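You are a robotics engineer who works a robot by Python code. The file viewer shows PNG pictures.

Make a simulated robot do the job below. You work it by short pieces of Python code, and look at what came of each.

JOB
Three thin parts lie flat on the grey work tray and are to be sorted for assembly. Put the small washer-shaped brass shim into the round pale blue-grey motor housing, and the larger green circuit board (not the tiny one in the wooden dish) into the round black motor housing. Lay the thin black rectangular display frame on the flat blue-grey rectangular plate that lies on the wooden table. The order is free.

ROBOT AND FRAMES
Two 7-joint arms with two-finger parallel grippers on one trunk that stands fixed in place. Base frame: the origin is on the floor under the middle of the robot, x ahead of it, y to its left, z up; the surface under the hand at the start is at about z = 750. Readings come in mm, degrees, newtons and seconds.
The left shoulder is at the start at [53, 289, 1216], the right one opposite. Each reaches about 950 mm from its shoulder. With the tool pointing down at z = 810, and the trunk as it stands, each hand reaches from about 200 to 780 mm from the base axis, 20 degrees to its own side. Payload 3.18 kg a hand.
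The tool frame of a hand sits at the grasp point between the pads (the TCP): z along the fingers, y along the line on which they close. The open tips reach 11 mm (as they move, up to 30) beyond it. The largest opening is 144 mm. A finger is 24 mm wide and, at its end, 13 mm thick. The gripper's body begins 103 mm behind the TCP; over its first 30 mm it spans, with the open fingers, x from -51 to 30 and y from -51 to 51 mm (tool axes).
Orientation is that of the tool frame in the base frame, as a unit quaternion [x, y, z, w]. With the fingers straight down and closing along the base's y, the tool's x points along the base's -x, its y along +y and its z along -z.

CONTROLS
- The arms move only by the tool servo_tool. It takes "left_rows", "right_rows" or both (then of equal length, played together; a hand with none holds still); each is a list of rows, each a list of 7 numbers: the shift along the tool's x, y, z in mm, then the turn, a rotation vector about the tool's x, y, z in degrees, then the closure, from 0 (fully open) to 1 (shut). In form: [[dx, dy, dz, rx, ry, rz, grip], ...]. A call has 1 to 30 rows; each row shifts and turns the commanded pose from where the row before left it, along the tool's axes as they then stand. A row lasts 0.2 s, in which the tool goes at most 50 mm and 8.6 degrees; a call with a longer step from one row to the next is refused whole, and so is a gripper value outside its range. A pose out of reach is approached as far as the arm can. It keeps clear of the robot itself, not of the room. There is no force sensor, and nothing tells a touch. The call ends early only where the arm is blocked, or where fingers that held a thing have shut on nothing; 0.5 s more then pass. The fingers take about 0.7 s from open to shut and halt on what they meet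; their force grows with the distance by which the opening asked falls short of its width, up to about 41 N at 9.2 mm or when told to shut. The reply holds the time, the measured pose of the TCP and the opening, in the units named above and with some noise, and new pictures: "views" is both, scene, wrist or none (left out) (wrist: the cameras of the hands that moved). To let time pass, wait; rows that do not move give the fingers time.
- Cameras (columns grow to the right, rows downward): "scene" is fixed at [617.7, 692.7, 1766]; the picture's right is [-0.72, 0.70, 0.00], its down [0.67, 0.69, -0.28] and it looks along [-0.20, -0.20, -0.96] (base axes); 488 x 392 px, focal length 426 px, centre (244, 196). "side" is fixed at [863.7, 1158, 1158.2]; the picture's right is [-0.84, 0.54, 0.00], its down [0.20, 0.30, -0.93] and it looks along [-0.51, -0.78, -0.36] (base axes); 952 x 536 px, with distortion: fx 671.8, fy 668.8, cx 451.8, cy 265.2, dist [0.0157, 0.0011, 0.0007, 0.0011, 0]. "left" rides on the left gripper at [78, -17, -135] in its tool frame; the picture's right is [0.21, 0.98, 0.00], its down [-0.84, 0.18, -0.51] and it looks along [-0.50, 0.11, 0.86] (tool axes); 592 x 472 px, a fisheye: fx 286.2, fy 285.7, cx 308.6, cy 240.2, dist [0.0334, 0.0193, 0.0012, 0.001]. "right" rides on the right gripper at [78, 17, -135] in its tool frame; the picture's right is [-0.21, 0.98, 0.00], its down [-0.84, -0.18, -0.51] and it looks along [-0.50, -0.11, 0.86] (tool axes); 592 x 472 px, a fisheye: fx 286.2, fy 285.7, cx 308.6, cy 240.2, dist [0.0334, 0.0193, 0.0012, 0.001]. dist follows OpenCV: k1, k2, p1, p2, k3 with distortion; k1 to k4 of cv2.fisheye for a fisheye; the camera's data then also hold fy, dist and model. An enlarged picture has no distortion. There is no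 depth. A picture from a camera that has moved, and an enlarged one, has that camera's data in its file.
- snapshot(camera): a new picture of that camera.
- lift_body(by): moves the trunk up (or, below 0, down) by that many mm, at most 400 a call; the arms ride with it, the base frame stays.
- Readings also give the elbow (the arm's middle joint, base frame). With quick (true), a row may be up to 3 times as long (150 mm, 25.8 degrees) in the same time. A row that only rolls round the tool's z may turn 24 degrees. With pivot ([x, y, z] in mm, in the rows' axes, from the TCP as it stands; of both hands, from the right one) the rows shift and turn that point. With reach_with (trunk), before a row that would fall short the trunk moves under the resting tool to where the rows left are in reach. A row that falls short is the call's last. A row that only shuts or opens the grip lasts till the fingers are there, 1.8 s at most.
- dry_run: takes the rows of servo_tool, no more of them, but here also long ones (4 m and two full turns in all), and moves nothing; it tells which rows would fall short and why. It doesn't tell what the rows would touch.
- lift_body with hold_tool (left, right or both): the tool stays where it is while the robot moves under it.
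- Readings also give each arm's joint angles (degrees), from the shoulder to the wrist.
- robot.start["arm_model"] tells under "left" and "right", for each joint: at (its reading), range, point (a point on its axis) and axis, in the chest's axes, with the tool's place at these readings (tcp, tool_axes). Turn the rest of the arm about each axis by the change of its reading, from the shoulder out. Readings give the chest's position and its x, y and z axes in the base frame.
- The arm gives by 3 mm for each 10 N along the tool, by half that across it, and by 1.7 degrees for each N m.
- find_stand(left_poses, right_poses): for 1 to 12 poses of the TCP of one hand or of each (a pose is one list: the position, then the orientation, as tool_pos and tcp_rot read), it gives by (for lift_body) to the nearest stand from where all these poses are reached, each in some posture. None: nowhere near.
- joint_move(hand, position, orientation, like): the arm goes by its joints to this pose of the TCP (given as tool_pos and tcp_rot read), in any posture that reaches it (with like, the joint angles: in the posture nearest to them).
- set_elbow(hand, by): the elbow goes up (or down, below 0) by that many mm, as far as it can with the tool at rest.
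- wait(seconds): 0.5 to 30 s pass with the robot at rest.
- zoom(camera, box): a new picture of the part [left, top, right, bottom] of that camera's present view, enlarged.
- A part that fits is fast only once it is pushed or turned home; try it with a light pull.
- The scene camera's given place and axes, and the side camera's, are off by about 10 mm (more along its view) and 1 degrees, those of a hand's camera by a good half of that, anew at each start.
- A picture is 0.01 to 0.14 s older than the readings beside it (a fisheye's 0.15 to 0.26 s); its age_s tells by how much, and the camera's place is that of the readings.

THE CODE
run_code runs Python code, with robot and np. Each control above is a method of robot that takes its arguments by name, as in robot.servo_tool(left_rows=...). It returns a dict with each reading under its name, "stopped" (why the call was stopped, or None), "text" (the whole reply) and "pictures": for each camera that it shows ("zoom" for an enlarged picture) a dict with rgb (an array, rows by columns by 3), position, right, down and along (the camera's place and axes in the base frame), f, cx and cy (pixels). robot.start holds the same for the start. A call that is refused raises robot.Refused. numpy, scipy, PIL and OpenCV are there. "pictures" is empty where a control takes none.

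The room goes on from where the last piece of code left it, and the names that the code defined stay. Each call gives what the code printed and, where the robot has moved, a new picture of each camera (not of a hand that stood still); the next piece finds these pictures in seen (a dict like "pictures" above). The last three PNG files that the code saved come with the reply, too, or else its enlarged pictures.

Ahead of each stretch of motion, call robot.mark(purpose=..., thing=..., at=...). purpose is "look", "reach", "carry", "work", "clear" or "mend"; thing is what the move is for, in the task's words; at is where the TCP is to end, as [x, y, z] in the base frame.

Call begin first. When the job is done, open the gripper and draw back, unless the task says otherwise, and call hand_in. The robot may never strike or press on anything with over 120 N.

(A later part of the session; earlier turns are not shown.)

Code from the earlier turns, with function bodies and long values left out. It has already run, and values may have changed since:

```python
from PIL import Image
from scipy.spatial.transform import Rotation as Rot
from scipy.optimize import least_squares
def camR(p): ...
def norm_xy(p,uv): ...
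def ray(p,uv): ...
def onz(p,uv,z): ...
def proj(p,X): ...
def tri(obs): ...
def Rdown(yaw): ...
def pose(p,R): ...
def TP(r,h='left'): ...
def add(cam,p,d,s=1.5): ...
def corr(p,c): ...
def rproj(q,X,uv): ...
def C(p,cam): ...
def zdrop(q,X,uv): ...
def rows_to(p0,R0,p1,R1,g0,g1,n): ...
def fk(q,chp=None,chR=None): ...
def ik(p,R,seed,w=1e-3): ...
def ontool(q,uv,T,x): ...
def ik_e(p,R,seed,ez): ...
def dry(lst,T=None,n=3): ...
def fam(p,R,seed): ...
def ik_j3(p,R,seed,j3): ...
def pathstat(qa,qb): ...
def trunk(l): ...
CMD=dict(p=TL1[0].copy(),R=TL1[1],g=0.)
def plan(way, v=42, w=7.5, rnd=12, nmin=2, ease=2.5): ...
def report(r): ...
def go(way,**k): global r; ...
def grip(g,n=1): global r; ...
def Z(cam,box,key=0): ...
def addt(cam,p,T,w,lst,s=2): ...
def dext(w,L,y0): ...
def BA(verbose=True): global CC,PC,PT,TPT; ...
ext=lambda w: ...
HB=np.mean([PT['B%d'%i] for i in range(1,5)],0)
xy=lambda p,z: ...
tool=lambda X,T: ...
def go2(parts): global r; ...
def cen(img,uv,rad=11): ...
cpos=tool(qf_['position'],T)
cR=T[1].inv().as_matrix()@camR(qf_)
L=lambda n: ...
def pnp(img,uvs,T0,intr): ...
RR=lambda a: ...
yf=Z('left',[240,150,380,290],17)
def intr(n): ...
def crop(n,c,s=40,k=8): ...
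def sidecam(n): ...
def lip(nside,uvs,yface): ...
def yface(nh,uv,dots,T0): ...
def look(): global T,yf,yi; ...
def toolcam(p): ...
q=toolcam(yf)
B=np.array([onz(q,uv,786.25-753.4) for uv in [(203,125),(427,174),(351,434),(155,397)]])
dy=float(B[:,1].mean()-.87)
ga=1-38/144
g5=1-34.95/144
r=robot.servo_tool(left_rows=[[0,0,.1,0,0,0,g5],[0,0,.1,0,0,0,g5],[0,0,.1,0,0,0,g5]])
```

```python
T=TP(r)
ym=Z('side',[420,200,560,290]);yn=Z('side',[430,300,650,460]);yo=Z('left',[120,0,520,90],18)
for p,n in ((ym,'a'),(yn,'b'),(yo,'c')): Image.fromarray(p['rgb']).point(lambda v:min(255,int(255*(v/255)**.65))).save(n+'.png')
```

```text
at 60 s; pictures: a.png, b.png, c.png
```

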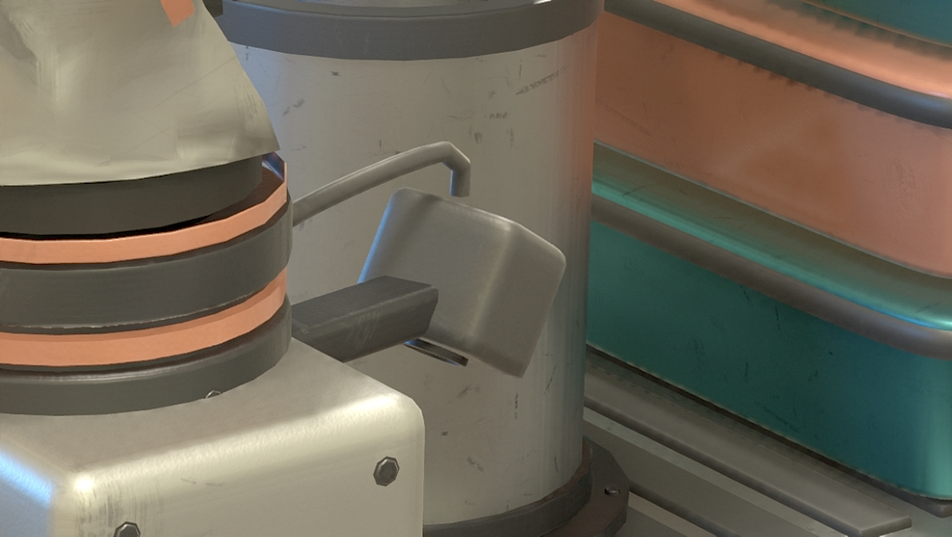

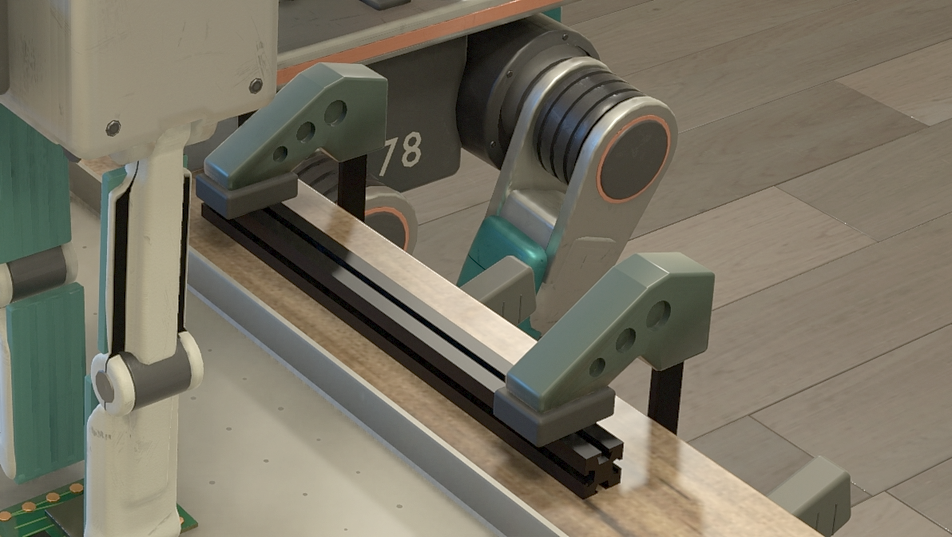

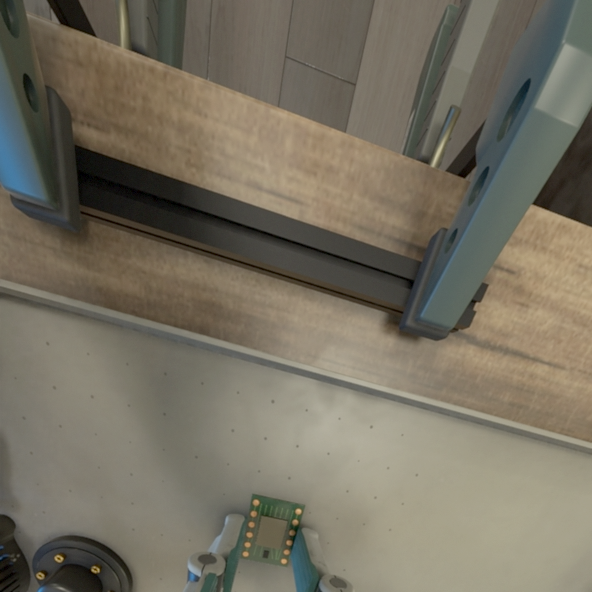

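```python
qm=C(ym,'side');qn_=C(yn,'side');qo=C(yo,'left')
print('table edge',onz(qo,(300,115),750.3),onz(qo,(560,215),750.3),onz(qn_,(760,492),750.3))
print('rail end',tri([(qn_,(623,443)),(qo,(488,285))]))
print('pad corner',tri([(qn_,(495,393)),(qo,(405,322))]))
print('jaw nose',tri([(qn_,(508,368)),(qo,(419,318))]))
print('jaw top',tri([(qn_,(618,264)),(qo,(564,43))]))
def ony(q,uv,y):
    o,d=ray(q,uv);return o+d*(y-o[1])/d[1]
for uv in [(668,272),(714,272),(648,286),(540,397)]: print('jaw',ony(qn_,uv,760))
for uv,y in [((523,374),-5),((566,257),-5),((512,222),0),((470,347),0),((440,355),-15),((400,190),-30),((455,143),-17),((437,290),-9),((428,335),-9)]:
    o,d=ray(qm,uv);o=tool(o,T);d=T[1].inv().apply(d);print('cam',o+d*(y-o[1])/d[1])
for uv,y in [((120,165),64),((275,108),64)]:
    o,d=ray(qn_,uv);o=tool(o,T);d=T[1].inv().apply(d);print('body',o+d*(y-o[1])/d[1])
print('body corner',ontool(qn_,(120,165),T,-29),ontool(qn_,(275,108),T,29))
def Rlean(phi,yaw=0): return Rot.from_euler('z',yaw,degrees=True)*Rot.from_euler('y',-phi,degrees=True)*Rdown(0)
LIP=np.array([12.1,0,29.9])
for phi in (50,55,60):
    R=Rlean(phi);p=np.array([591,707,752.])-R.apply(LIP)
    print(phi,'tcp',p,[ (p+R.apply(x))[[0,2]] for x in ([30,60,-103],[30,60,-165],[100,-15,-135],[112,-15,-160],[75,-15,-135])])
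    print(dry([(p+[0,0,8],R),(p,R)],T=(CMD['p'],CMD['R']),n=8))
```

```text
table edge [415.66 682.26 750.3 ] [415.85 800.47 750.3 ] [418.02 801.07 750.3 ]
rail end (array([448.81, 775.48, 764.65]), [np.float64(0.8703888693116935), np.float64(0.8703888693117366)])
pad corner (array([470.24, 743.13, 771.53]), [np.float64(1.0300317546447046), np.float64(1.0300317546446593)])
jaw nose (array([469.23, 745.69, 780.9 ]), [np.float64(0.10153334740433688), np.float64(0.10153334740449649)])
jaw top (array([422.68, 745.31, 803.91]), [np.float64(3.9726081733424583), np.float64(3.972608173342359)])
jaw [420.63 760.   804.8 ]
jaw [400.43 760.   798.24]
jaw [428.64 760.   802.63]
jaw [469.49 760.   778.89]
cam [  85.42   -5.   -141.36]
cam [  93.19   -5.   -159.36]
cam [  78.36   -0.   -169.21]
cam [  70.97    0.   -150.32]
cam [  76.54  -15.   -143.22]
cam [  79.03  -30.   -166.03]
cam [  79.9   -17.   -177.11]
cam [  71.12   -9.   -156.9 ]
cam [  69.6    -9.   -149.79]
body [ -29.81   64.   -114.57]
body [  14.72   64.   -117.18]
body corner [ -29.     62.72 -113.76] [  29.     44.86 -105.27]
50 tcp [575.87 707.   780.49] [array([477.69, 823.71]), array([430.19, 863.57]), array([408.18, 790.66]), array([381.31, 797.54]), array([424.25, 809.81])]
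every row is in reach
55 tcp [573.45 707.   779.06] [array([471.87, 813.57]), array([421.08, 849.13]), array([405.5 , 774.58]), array([378.14, 779.09]), array([419.84, 795.06])]
every row is in reach
60 tcp [571.16 707.   777.43] [array([466.96, 802.95]), array([413.26, 833.95]), array([404.24, 758.33]), array([376.59, 760.43]), array([416.74, 779.98])]
every row is in reach
at 60 s; pictures: scene, side
```

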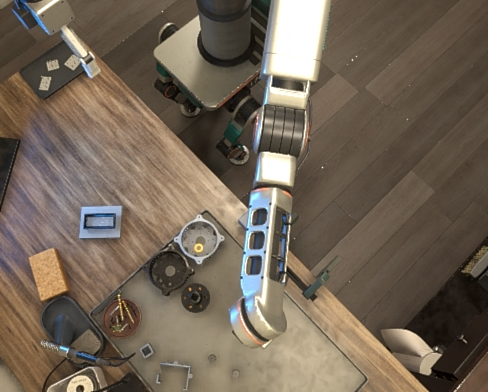

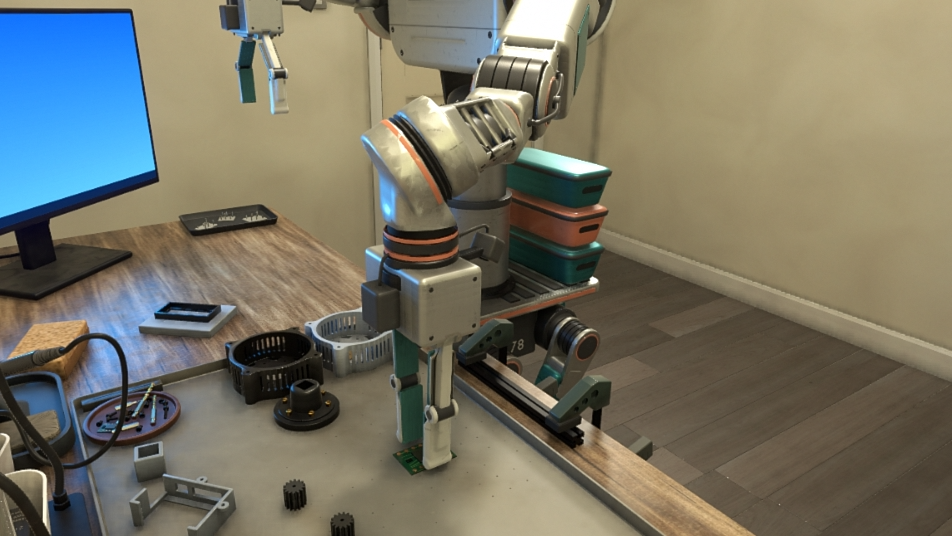

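```python
def tcp_of(c,phi,yaw=0): return np.array(c,float)-Rlean(phi,yaw).apply(LIP)
c0=CMD['p']+CMD['R'].apply(LIP);c1=np.array([591.,706.2,763.]);print(c0)
PH=57
robot.mark(purpose='mend',thing='larger green circuit board',at=[float(x) for x in tcp_of([591,707,752],PH)])
ga=1-38.2/144;CMD['g']=ga
way=[(tcp_of(c0+(c1-c0)*s+[0,0,5*np.sin(np.pi*s)],PH*s),Rlean(PH*s),ga) for s in np.linspace(0,1,9)[1:]]
go2([(way,dict(v=40,w=6.5,rnd=0,ease=2))])
T=TP(r);print('corner',T[0]+T[1].apply(LIP),r['chest axes'])
yf=Z('left',[250,155,370,275],19);yh=Z('side',[385,425,475,479])
```

```text
[578.69 705.95 762.1 ]
t 62.5 stopped None pos [572.3 706.9 786.9] err [-0.21  0.7  -2.53] rot err [-0.16  0.44  0.05] w 38.1 q [49.2, 8.5, 86.9, 79.4, 156.9, 105.9, 59.2] elbow [317.5, 370.6, 942.8] chest [39.2, -0.9, 1186.1]
corner [590.58 706.84 760.33] [[0.999, 0.0, -0.0442], [0.0, 1.0, -0.0001], [0.0442, 0.0001, 0.999]]
at 62 s; pictures: scene, left, side, 179_zoom.png, 180_zoom.png
```

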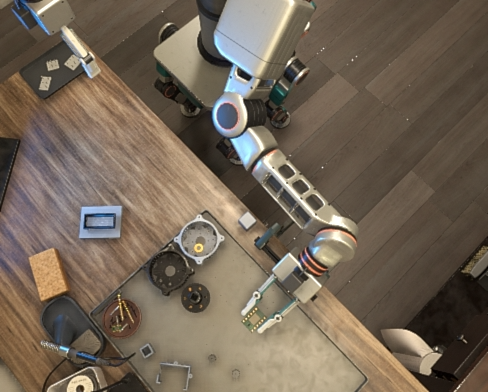

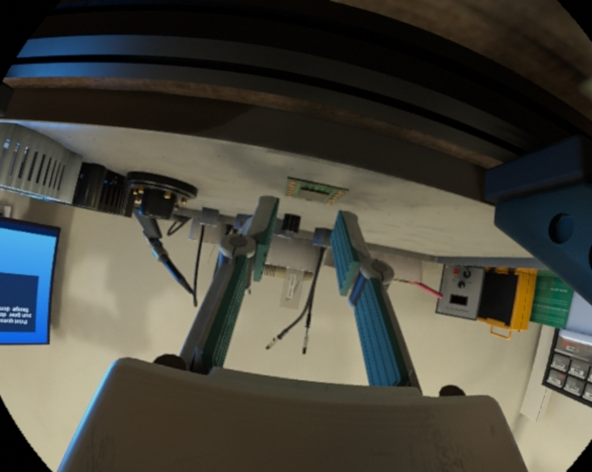

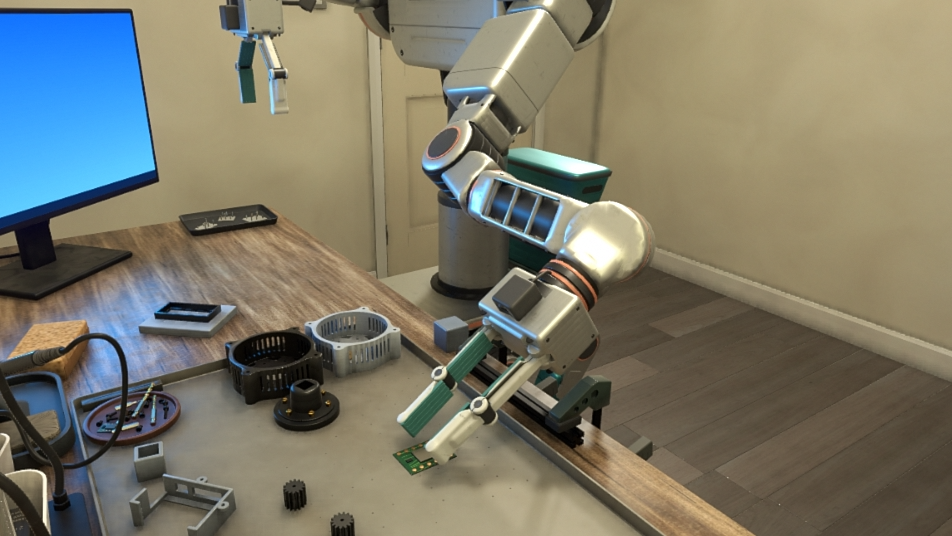

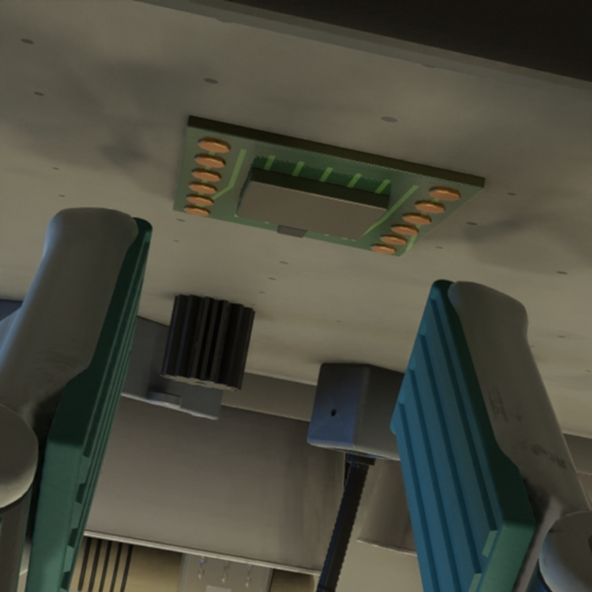

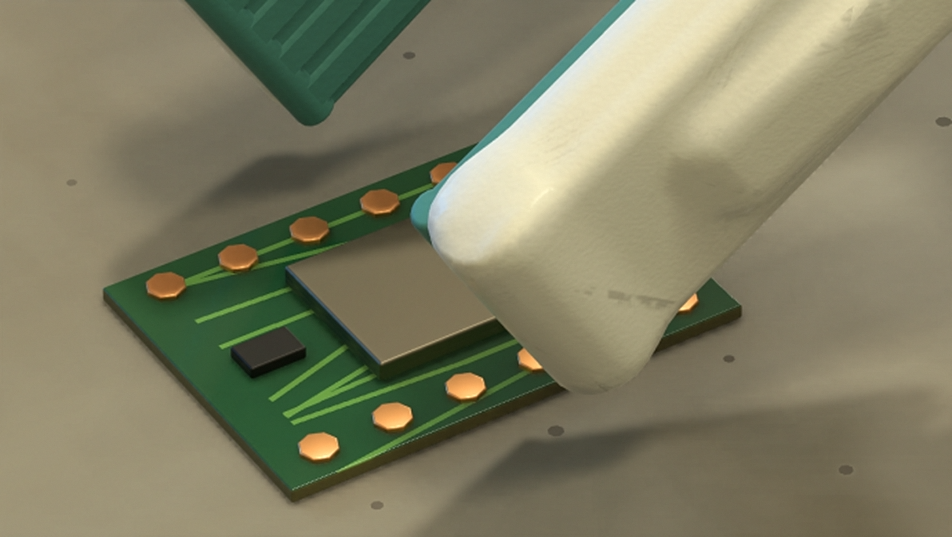

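```python
BM=np.array([[-24.95,-17.9,0],[-24.95,17.9,0],[24.95,17.9,0],[24.95,-17.9,0]])
def boardfit(p,uvs,R):
    q=toolcam(p)
    def f(x): return (proj(q,x[:3]+(R.inv()*Rot.from_euler('z',x[3],degrees=True)).apply(BM))-uvs).ravel()
    s=least_squares(f,[15,0,35,0]);return s.x,np.abs(s.fun).max()
x,e=boardfit(yf,np.array([(187,123),(482,186),(400,256),(172,210)]),T[1]);print(x,e,'board top centre from lip corner, base axes',T[1].apply(x[:3]-LIP-[0,.87,0]))
dy=float(x[1]-.87)
if abs(dy)<3:
    c2=c1+[0,dy,-3];c3=c1+[0,dy,-11.5]
    go([(tcp_of(c2,PH),Rlean(PH),ga),(tcp_of(c3,PH),Rlean(PH),ga)],v=3.5,rnd=0,ease=1)
    T=TP(r);print('corner',T[0]+T[1].apply(LIP),r['chest axes'])
def look2():
    global T,yf,yh
    T=TP(r);yf=Z('left',[260,155,360,255],19);yh=Z('side',[385,425,475,479])
    Image.fromarray(yf['rgb']).resize((888,888),Image.BICUBIC).point(lambda v:min(255,int(v*1.8))).save('a.png');Image.fromarray(yh['rgb']).save('b.png')
look2()
```

```text
[17.77  1.76 34.55  0.17] 2.1951768016561175 board top centre from lip corner, base axes [ 0.75  0.87 -7.3 ]
t 63.9 stopped None pos [572.3 709.4 779.4] err [-0.21  2.31  1.47] rot err [-0.1  -0.13 -0.05] w 38.1 q [55.8, 9.1, 95.7, 77.9, 149.6, 105.7, 50.8] elbow [339.0, 376.9, 970.7] chest [38.8, -0.2, 1185.4]
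corner [590.85 709.34 753.01] [[0.999, 0.0, -0.044], [0.0, 1.0, 0.0006], [0.044, -0.0006, 0.999]]
at 64 s; pictures: scene, left, side, a.png, b.png
```

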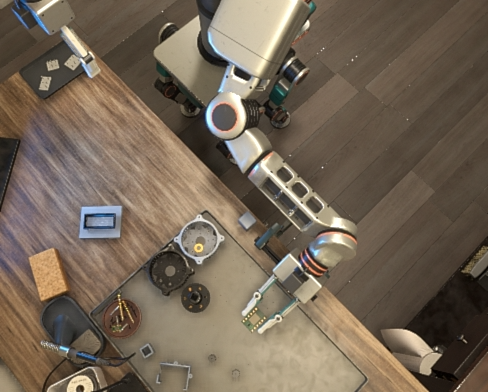

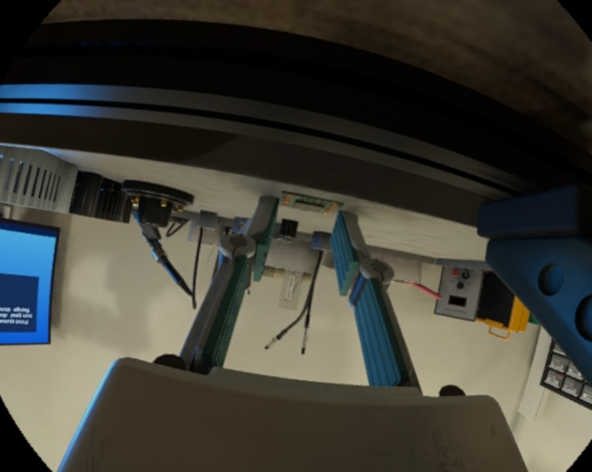

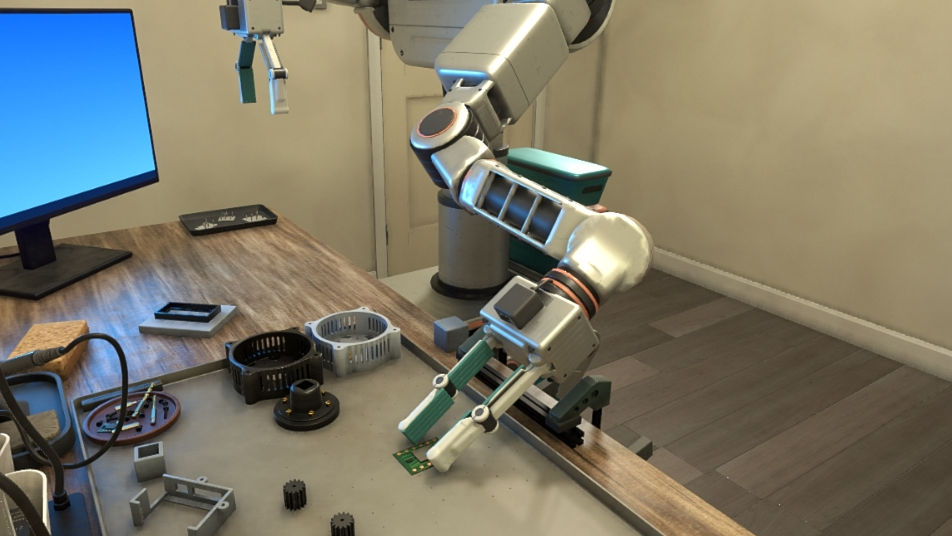

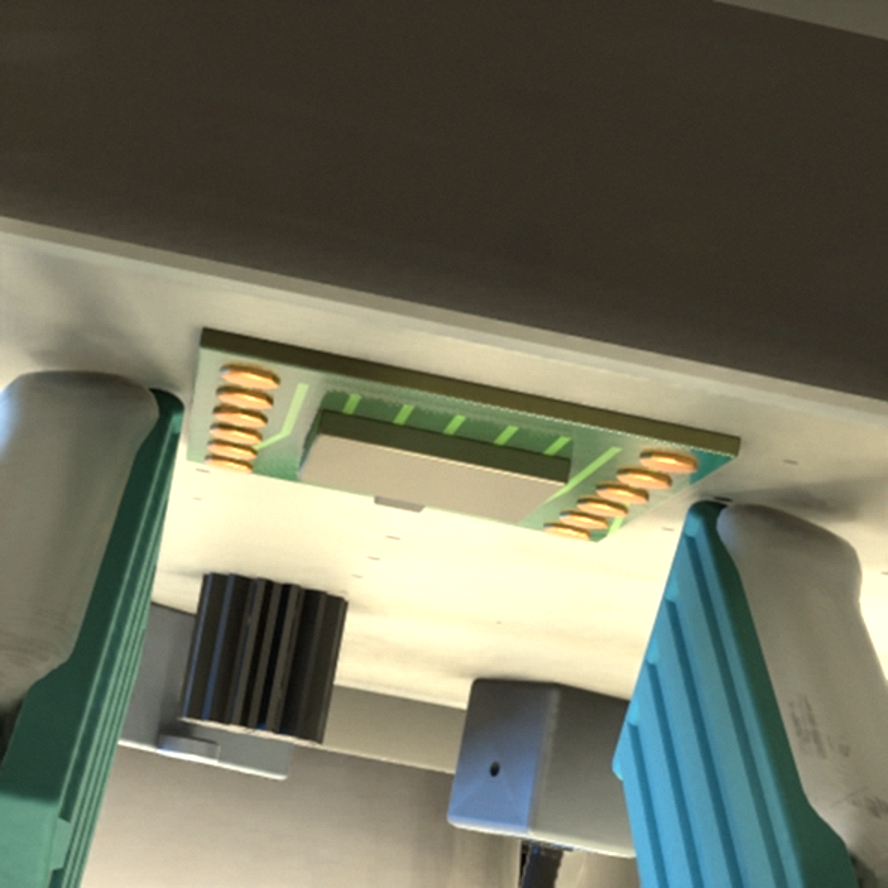

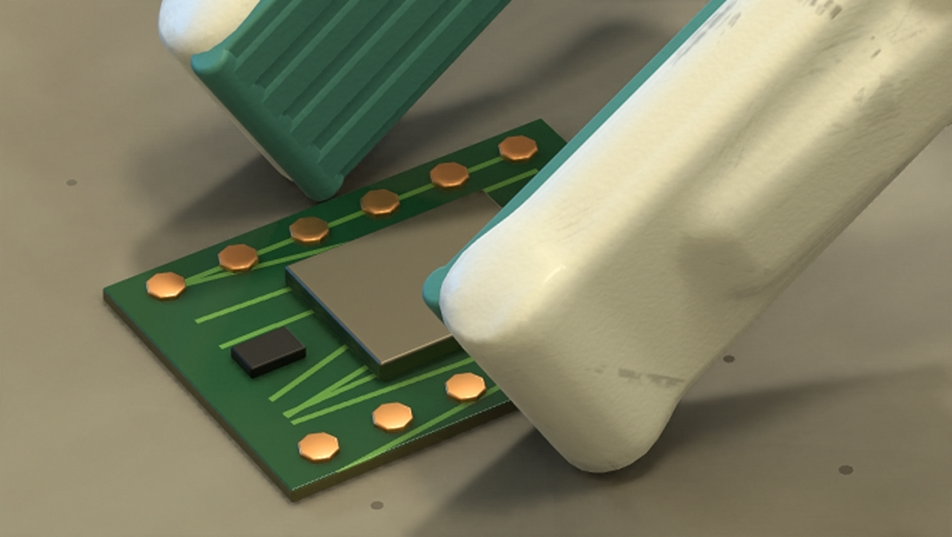

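```python
U=np.array([(199,346),(736,456),(599,542),(186,459)])/1.5
x2,e=boardfit(yf,U,T[1]);print(x2,e,T[1].apply(x2[:3]-LIP-[0,.87,0]))
yk=Z('left',[255,180,300,225]);yl=Z('left',[320,190,365,235]);yi=Z('side',[395,428,445,458])
im=Image.fromarray(np.hstack([yk['rgb'][150:450,200:500],yl['rgb'][150:450,130:430]])).resize((1400,700),Image.BICUBIC).point(lambda v:min(255,int(v*1.9)));im.save('a.png')
Image.fromarray(yi['rgb']).point(lambda v:min(255,int(v*1.8))).save('b.png')
yn=Z('side',[470,290,650,450]);Image.fromarray(yn['rgb']).point(lambda v:min(255,int(255*(v/255)**.65))).save('c.png')
```

```text
[10.63  0.31 30.69  0.01] 0.7788937120984656 [ 1.46 -0.56  0.8 ]
at 64 s; pictures: a.png, b.png, c.png
```

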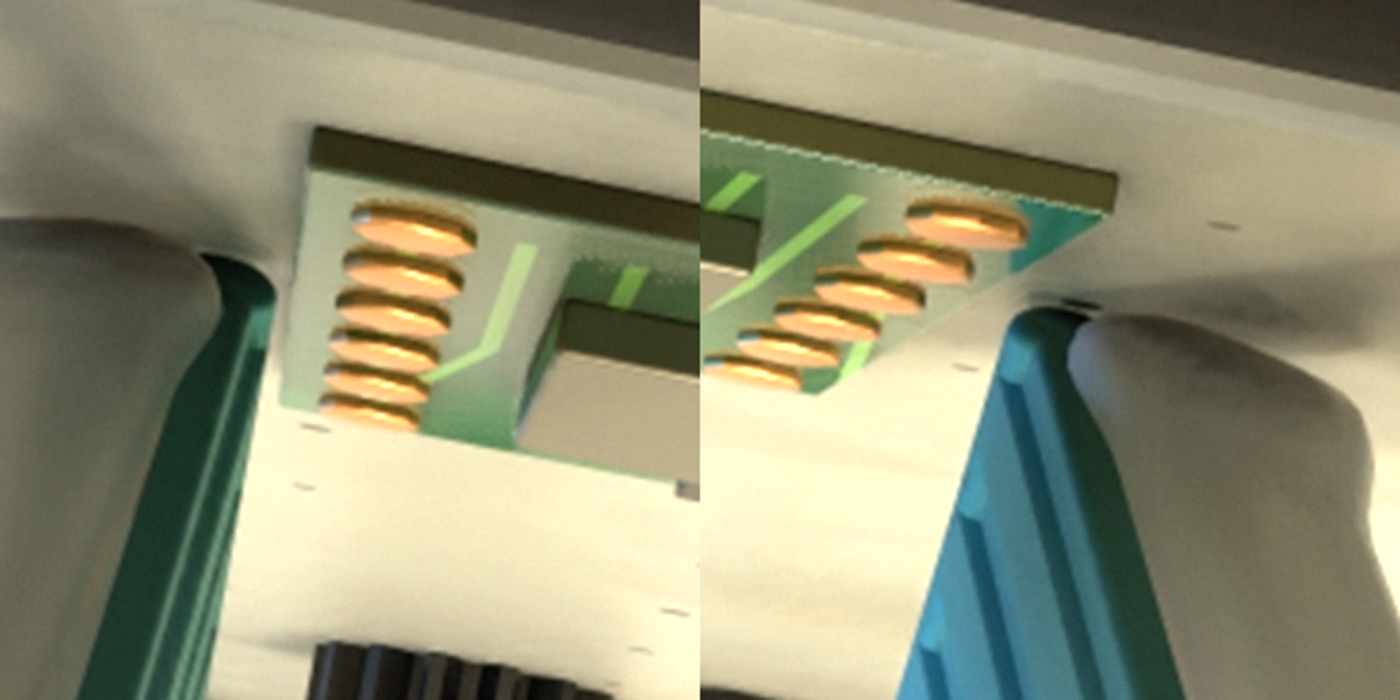

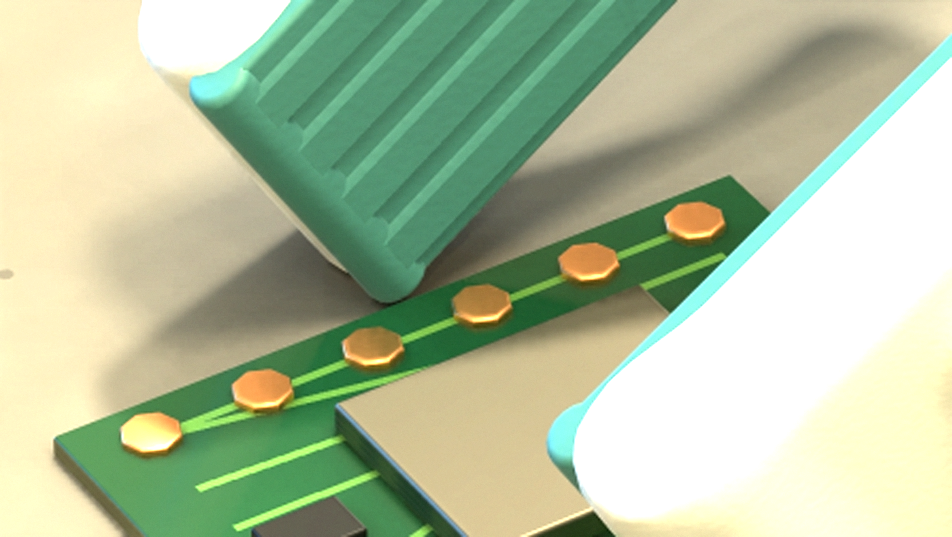

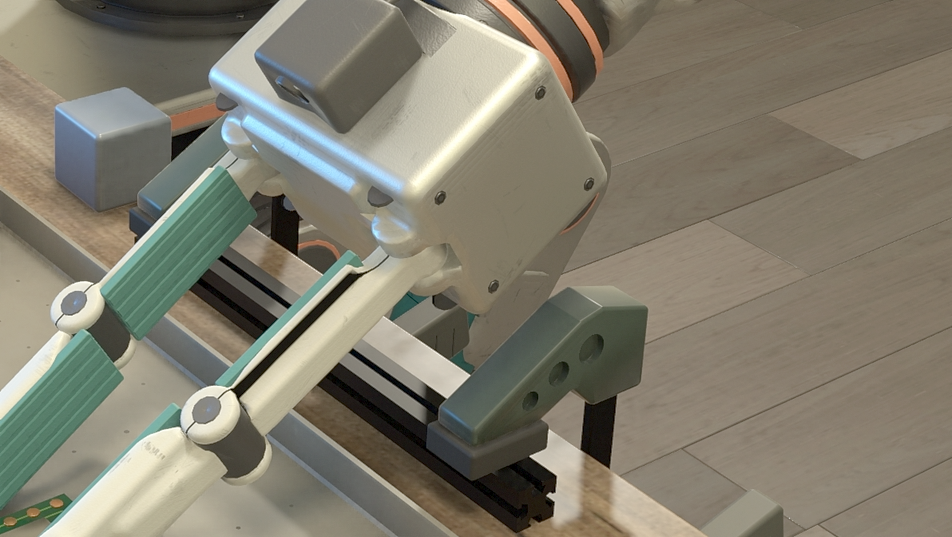

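```python
g5=1-35.15/144
dn=CMD['R'].inv().apply([0,0,-.3])
r=robot.servo_tool(left_rows=[[float(a) for a in dn]+[0,0,0,g5]]*3)
CMD['p']=CMD['p']+[0,0,-.9];CMD['g']=g5;report(r);print(r['chest axes'])
look2()
```

```text
t 66.1 stopped None pos [572.4 709.  779. ] err [-0.11  1.91  1.97] rot err [ 0.   -0.13  0.  ] w 36.2 q [58.4, 9.4, 98.8, 77.8, 146.4, 105.6, 48.0] elbow [351.1, 378.8, 981.3] chest [38.6, -0.2, 1185.4]
[[0.999, 0.0, -0.0438], [0.0, 1.0, 0.0007], [0.0438, -0.0007, 0.999]]
at 66 s; pictures: scene, side, a.png, b.png
```

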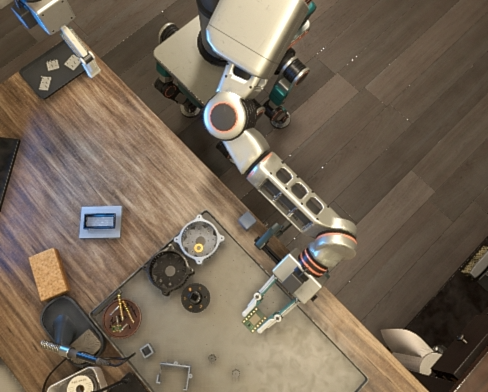

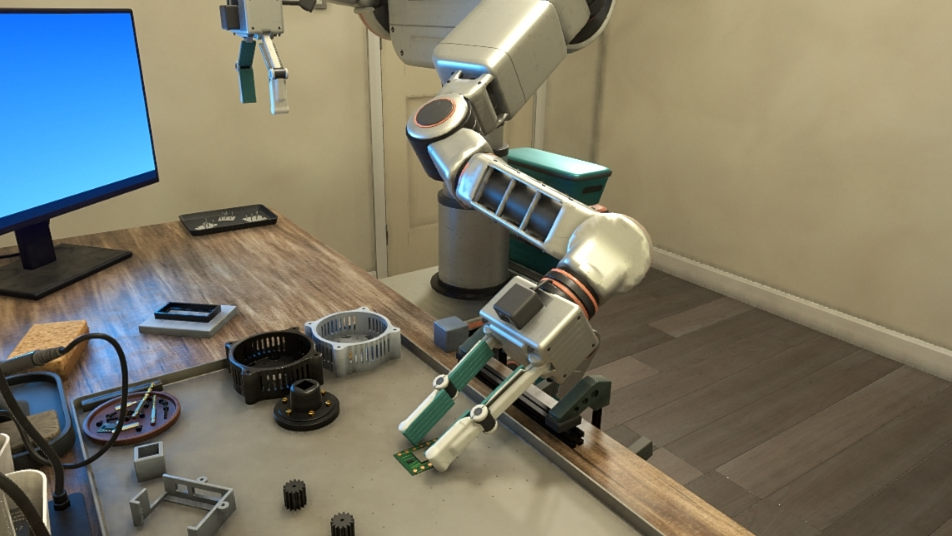

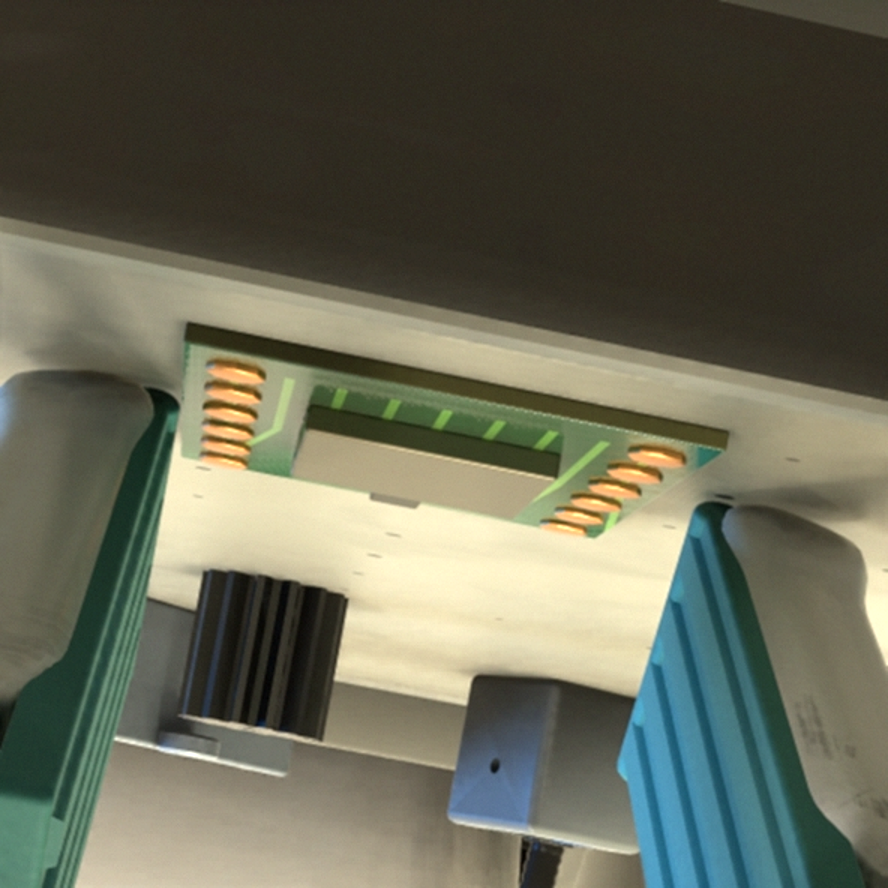

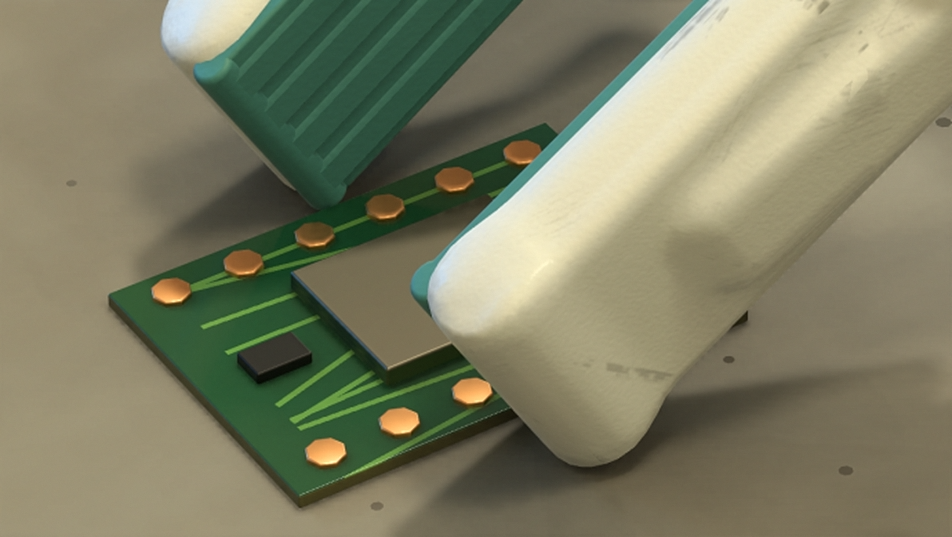

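```python
r=robot.wait(seconds=.5);report(r);print(r['chest axes']);look2()
```

```text
t 66.6 stopped None pos [572.4 709.  779. ] err [-0.11  1.91  1.97] rot err [ 0.   -0.13  0.  ] w 36.2 q [58.4, 9.4, 98.8, 77.8, 146.5, 105.6, 48.0] elbow [351.1, 378.8, 981.3] chest [38.6, -0.2, 1185.4]
[[0.999, 0.0, -0.0438], [0.0, 1.0, 0.0007], [0.0438, -0.0007, 0.999]]
at 67 s; pictures: scene, side, a.png, b.png
```

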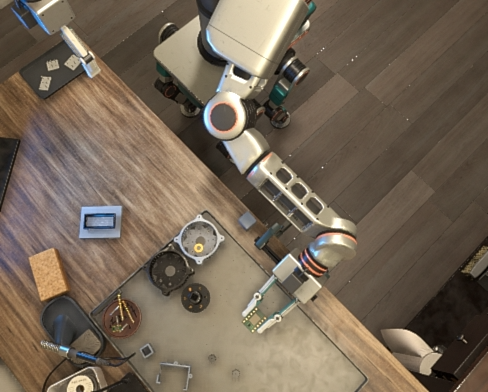

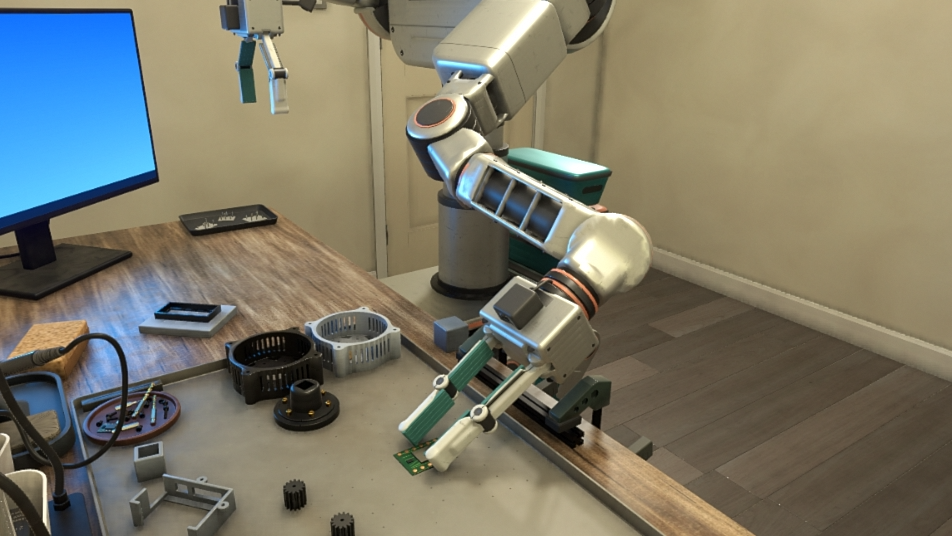

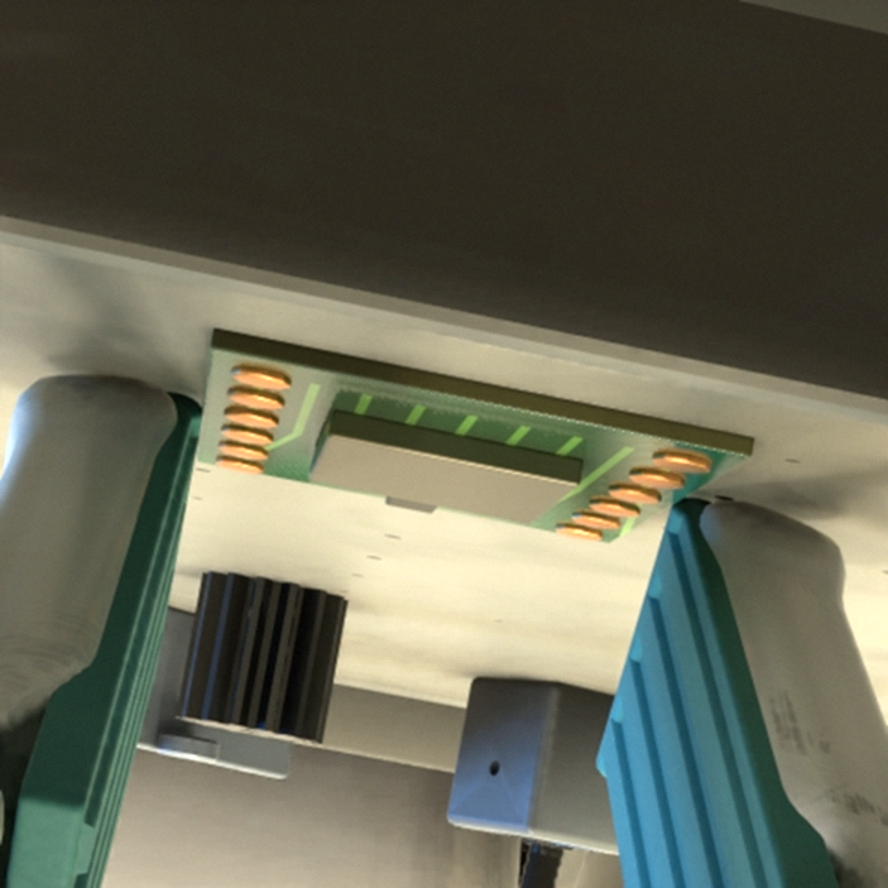

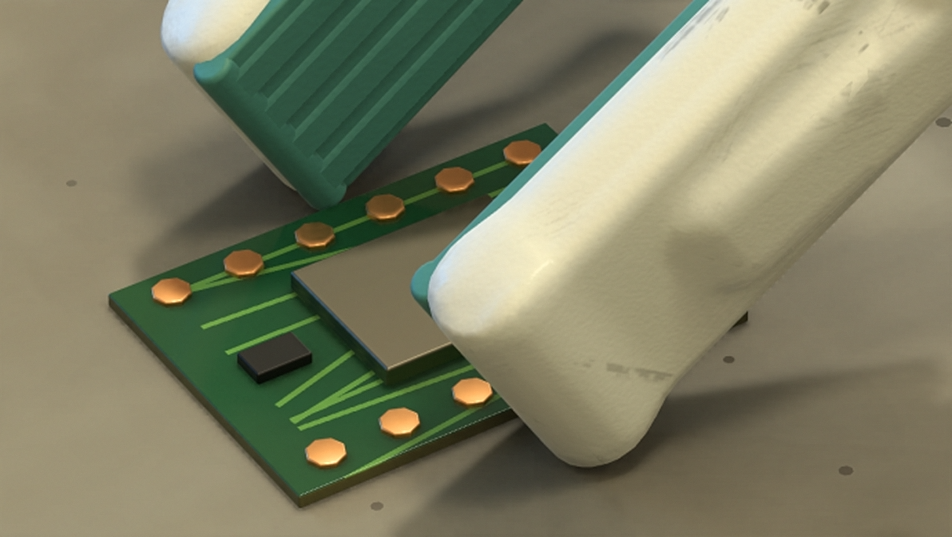

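```python
go([(CMD['p']+[0,0,13],CMD['R'],g5)],v=5,ease=1)
print(r['chest axes']);look2()
```

```text
t 67.8 stopped None pos [572.9 709.6 786.7] err [ 0.39  2.51 -3.33] rot err [0.1  0.13 0.05] w 36.2 q [58.8, 9.1, 97.9, 79.0, 145.4, 106.8, 48.3] elbow [354.5, 378.4, 984.6] chest [39.7, -0.2, 1185.5]
[[0.999, 0.0, -0.0445], [0.0, 1.0, 0.0], [0.0445, 0.0, 0.999]]
at 68 s; pictures: scene, left, side, a.png, b.png
```

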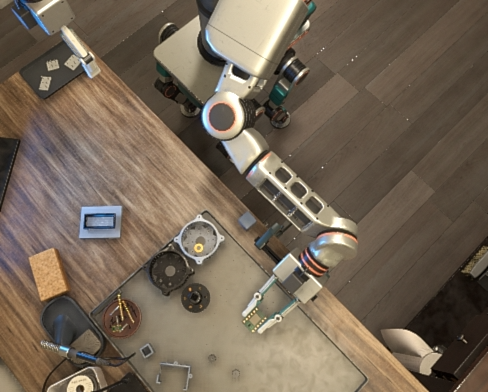

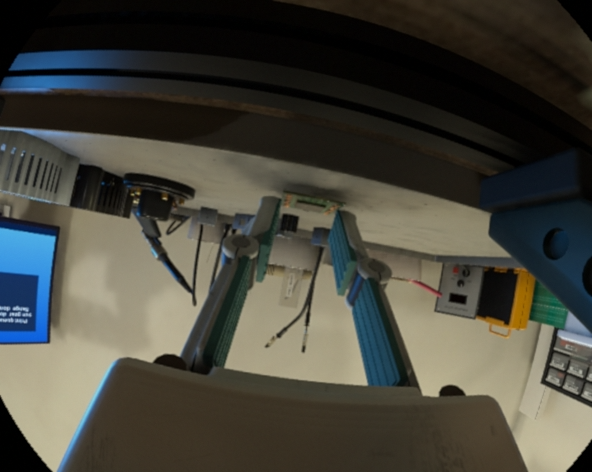

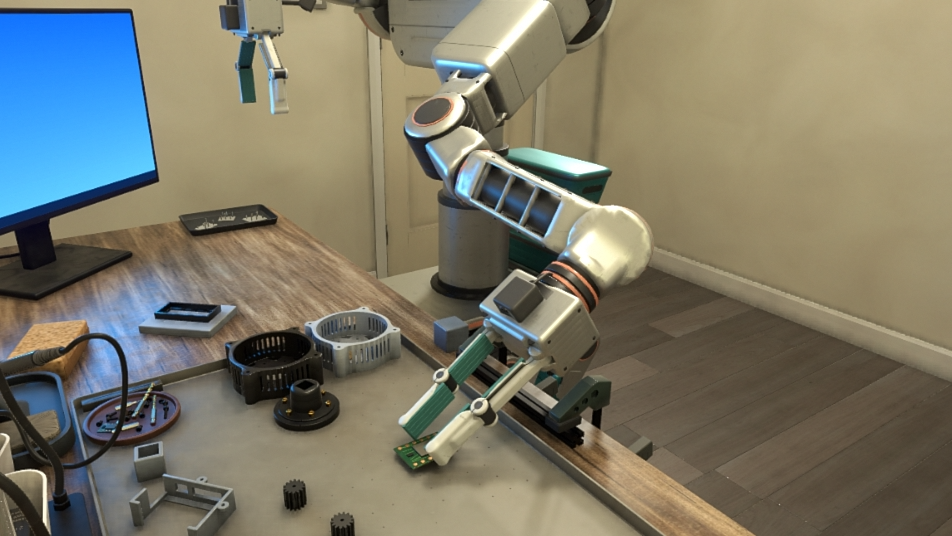

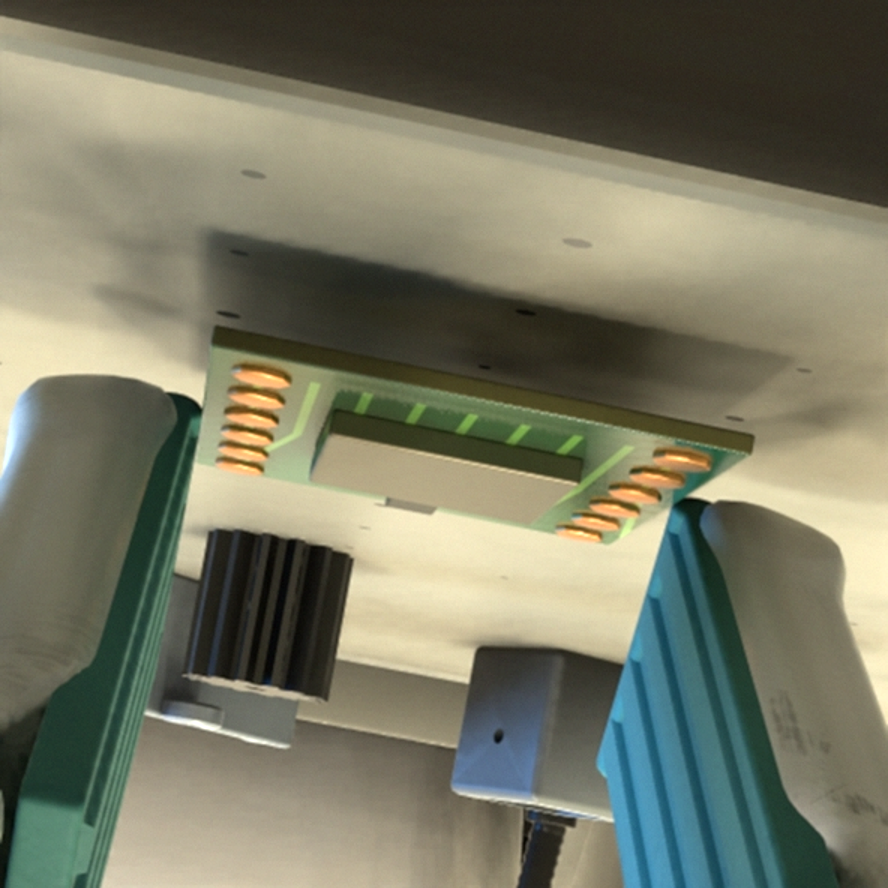

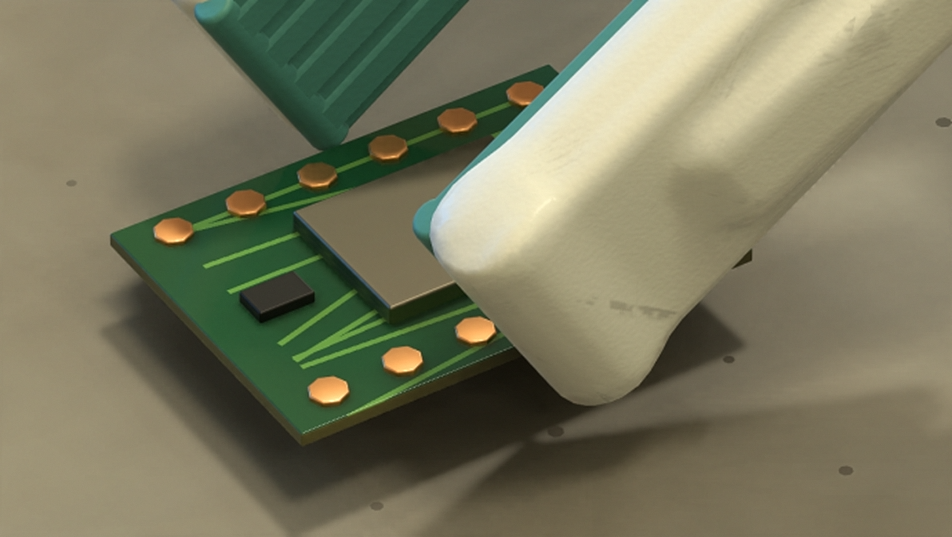

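```python
c0=CMD['p']+CMD['R'].apply(LIP);PH2=28
cb=np.array([HB[0]-2.5,HB[1]-1.6,817.])
robot.mark(purpose='carry',thing='larger green circuit board',at=[float(x) for x in tcp_of([HB[0]-2,HB[1],757],PH2)])
way=[(tcp_of(c0+[0,0,35],54),Rlean(54),g5),(tcp_of(c0+[4,-10,70],48),Rlean(48),g5),(tcp_of([625,595,838],38),Rlean(38),g5),(tcp_of(cb+[0,0,18],PH2),Rlean(PH2),g5),(tcp_of(cb,PH2),Rlean(PH2),g5)]
go2([(way,dict(v=24,w=4,rnd=9,ease=3))])
T=TP(r);print('corner',T[0]+T[1].apply(LIP))
ye=Z('side',[205,285,365,405]);yf=Z('left',[205,85,415,295],20)
```

```text
left hand would fall short: row 13, 14, 15 (row 13: the arm would meet the robot's body; short by 11.0 mm and 1.0 degrees; another posture of the arm reaches the last pose; with reach_with the robot looks for a place from which the rows are in reach)
corner [591.33 709.66 760.23]
at 68 s; pictures: scene, side, 203_zoom.png, 204_zoom.png
```

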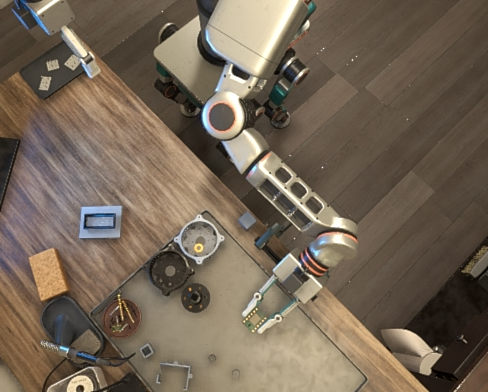

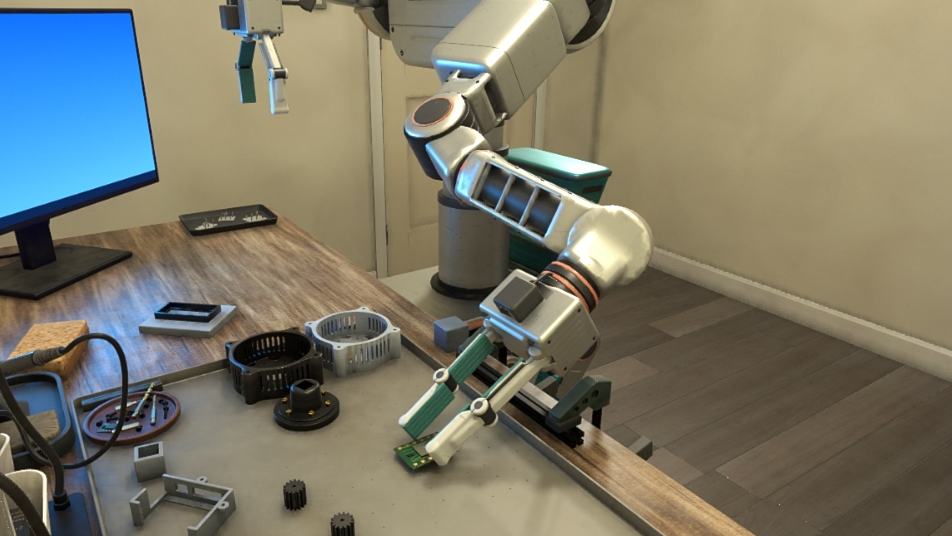

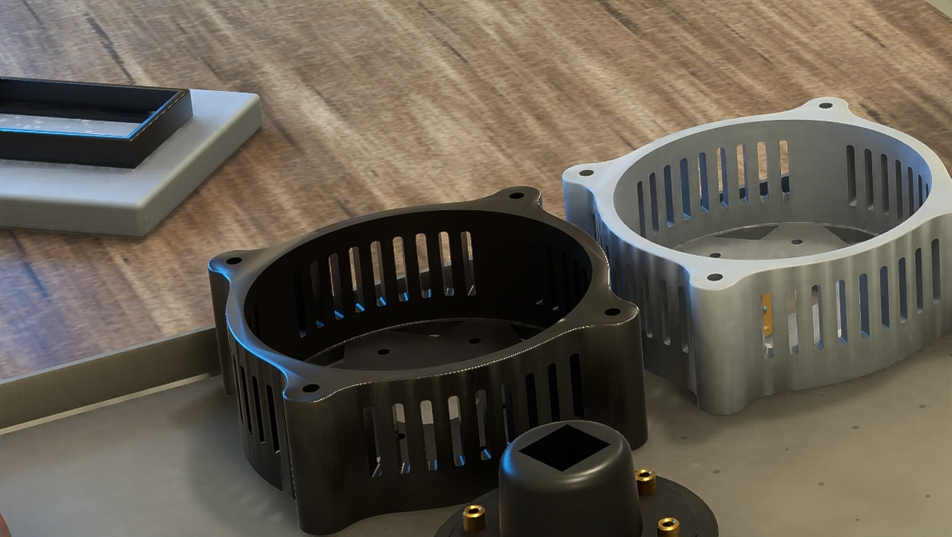

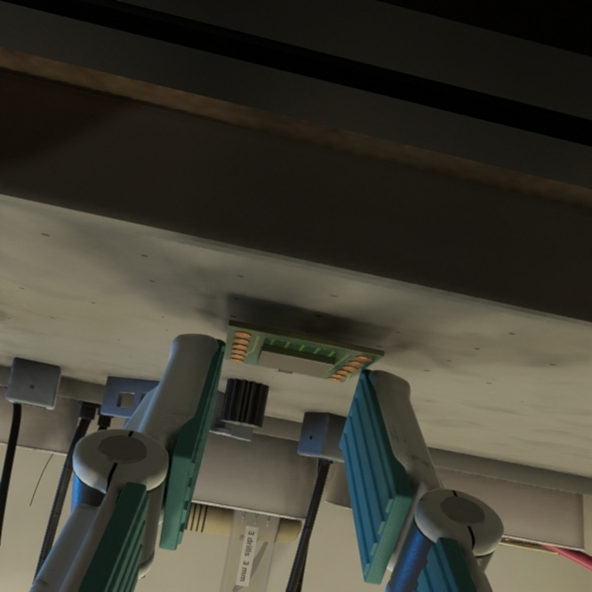

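```python
def carry_way(yaw,ph,zs):
    uu=np.array([np.cos(np.radians(yaw)),np.sin(np.radians(yaw)),0]);cb=np.array([HB[0]-.4,HB[1]-1.8,0])-2*uu
    W=[(c0+[0,0,35],54,0),(c0+[4,-10,70],48,yaw*.08),([625,595,838],38,yaw*.55)]+[(cb+[0,0,z],ph,yaw) for z in zs]
    return [(tcp_of(c,p,y),Rlean(p,y),g5) for c,p,y in W],cb
for yaw in (-20,-35,-50):
    way,cb=carry_way(yaw,28,[835,758,840]);rows,_=plan(way,v=24,w=4.5,rnd=3,ease=3);print(yaw,len(rows),robot.dry_run(left_rows=rows)['text'])
    for j3 in (90,60): print('  ',ik_j3(way[3][0],way[3][1],[60,0,80,80,120,110,30],j3))
```

```text
-20 22 every row is in reach
   (array([ 81.29, -15.99,  90.  ,  87.93,  94.82, 106.68,  52.47]), np.float64(1.5740931626677596e-06))
   (array([ 59.47, -10.24,  60.  ,  87.93, 107.39, 129.22,  58.4 ]), np.float64(1.3152244848448046e-06))
-35 22 every row is in reach
   (array([ 81.61, -10.78,  90.  ,  80.91,  89.08, 115.11,  36.38]), np.float64(1.0398296563479402e-06))
   (array([ 60.93,  -5.24,  60.  ,  80.92, 103.69, 138.47,  40.03]), np.float64(1.0420349595340041e-07))
-50 24 every row is in reach
   (array([ 82.06,  -5.49,  90.  ,  71.92,  82.67, 121.95,  22.14]), np.float64(1.518845228289272e-06))
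   (array([ 63.23,  -0.42,  60.  ,  71.93,  98.57, 145.94,  22.5 ]), np.float64(6.278290387631943e-07))
at 68 s; pictures: scene, side
```

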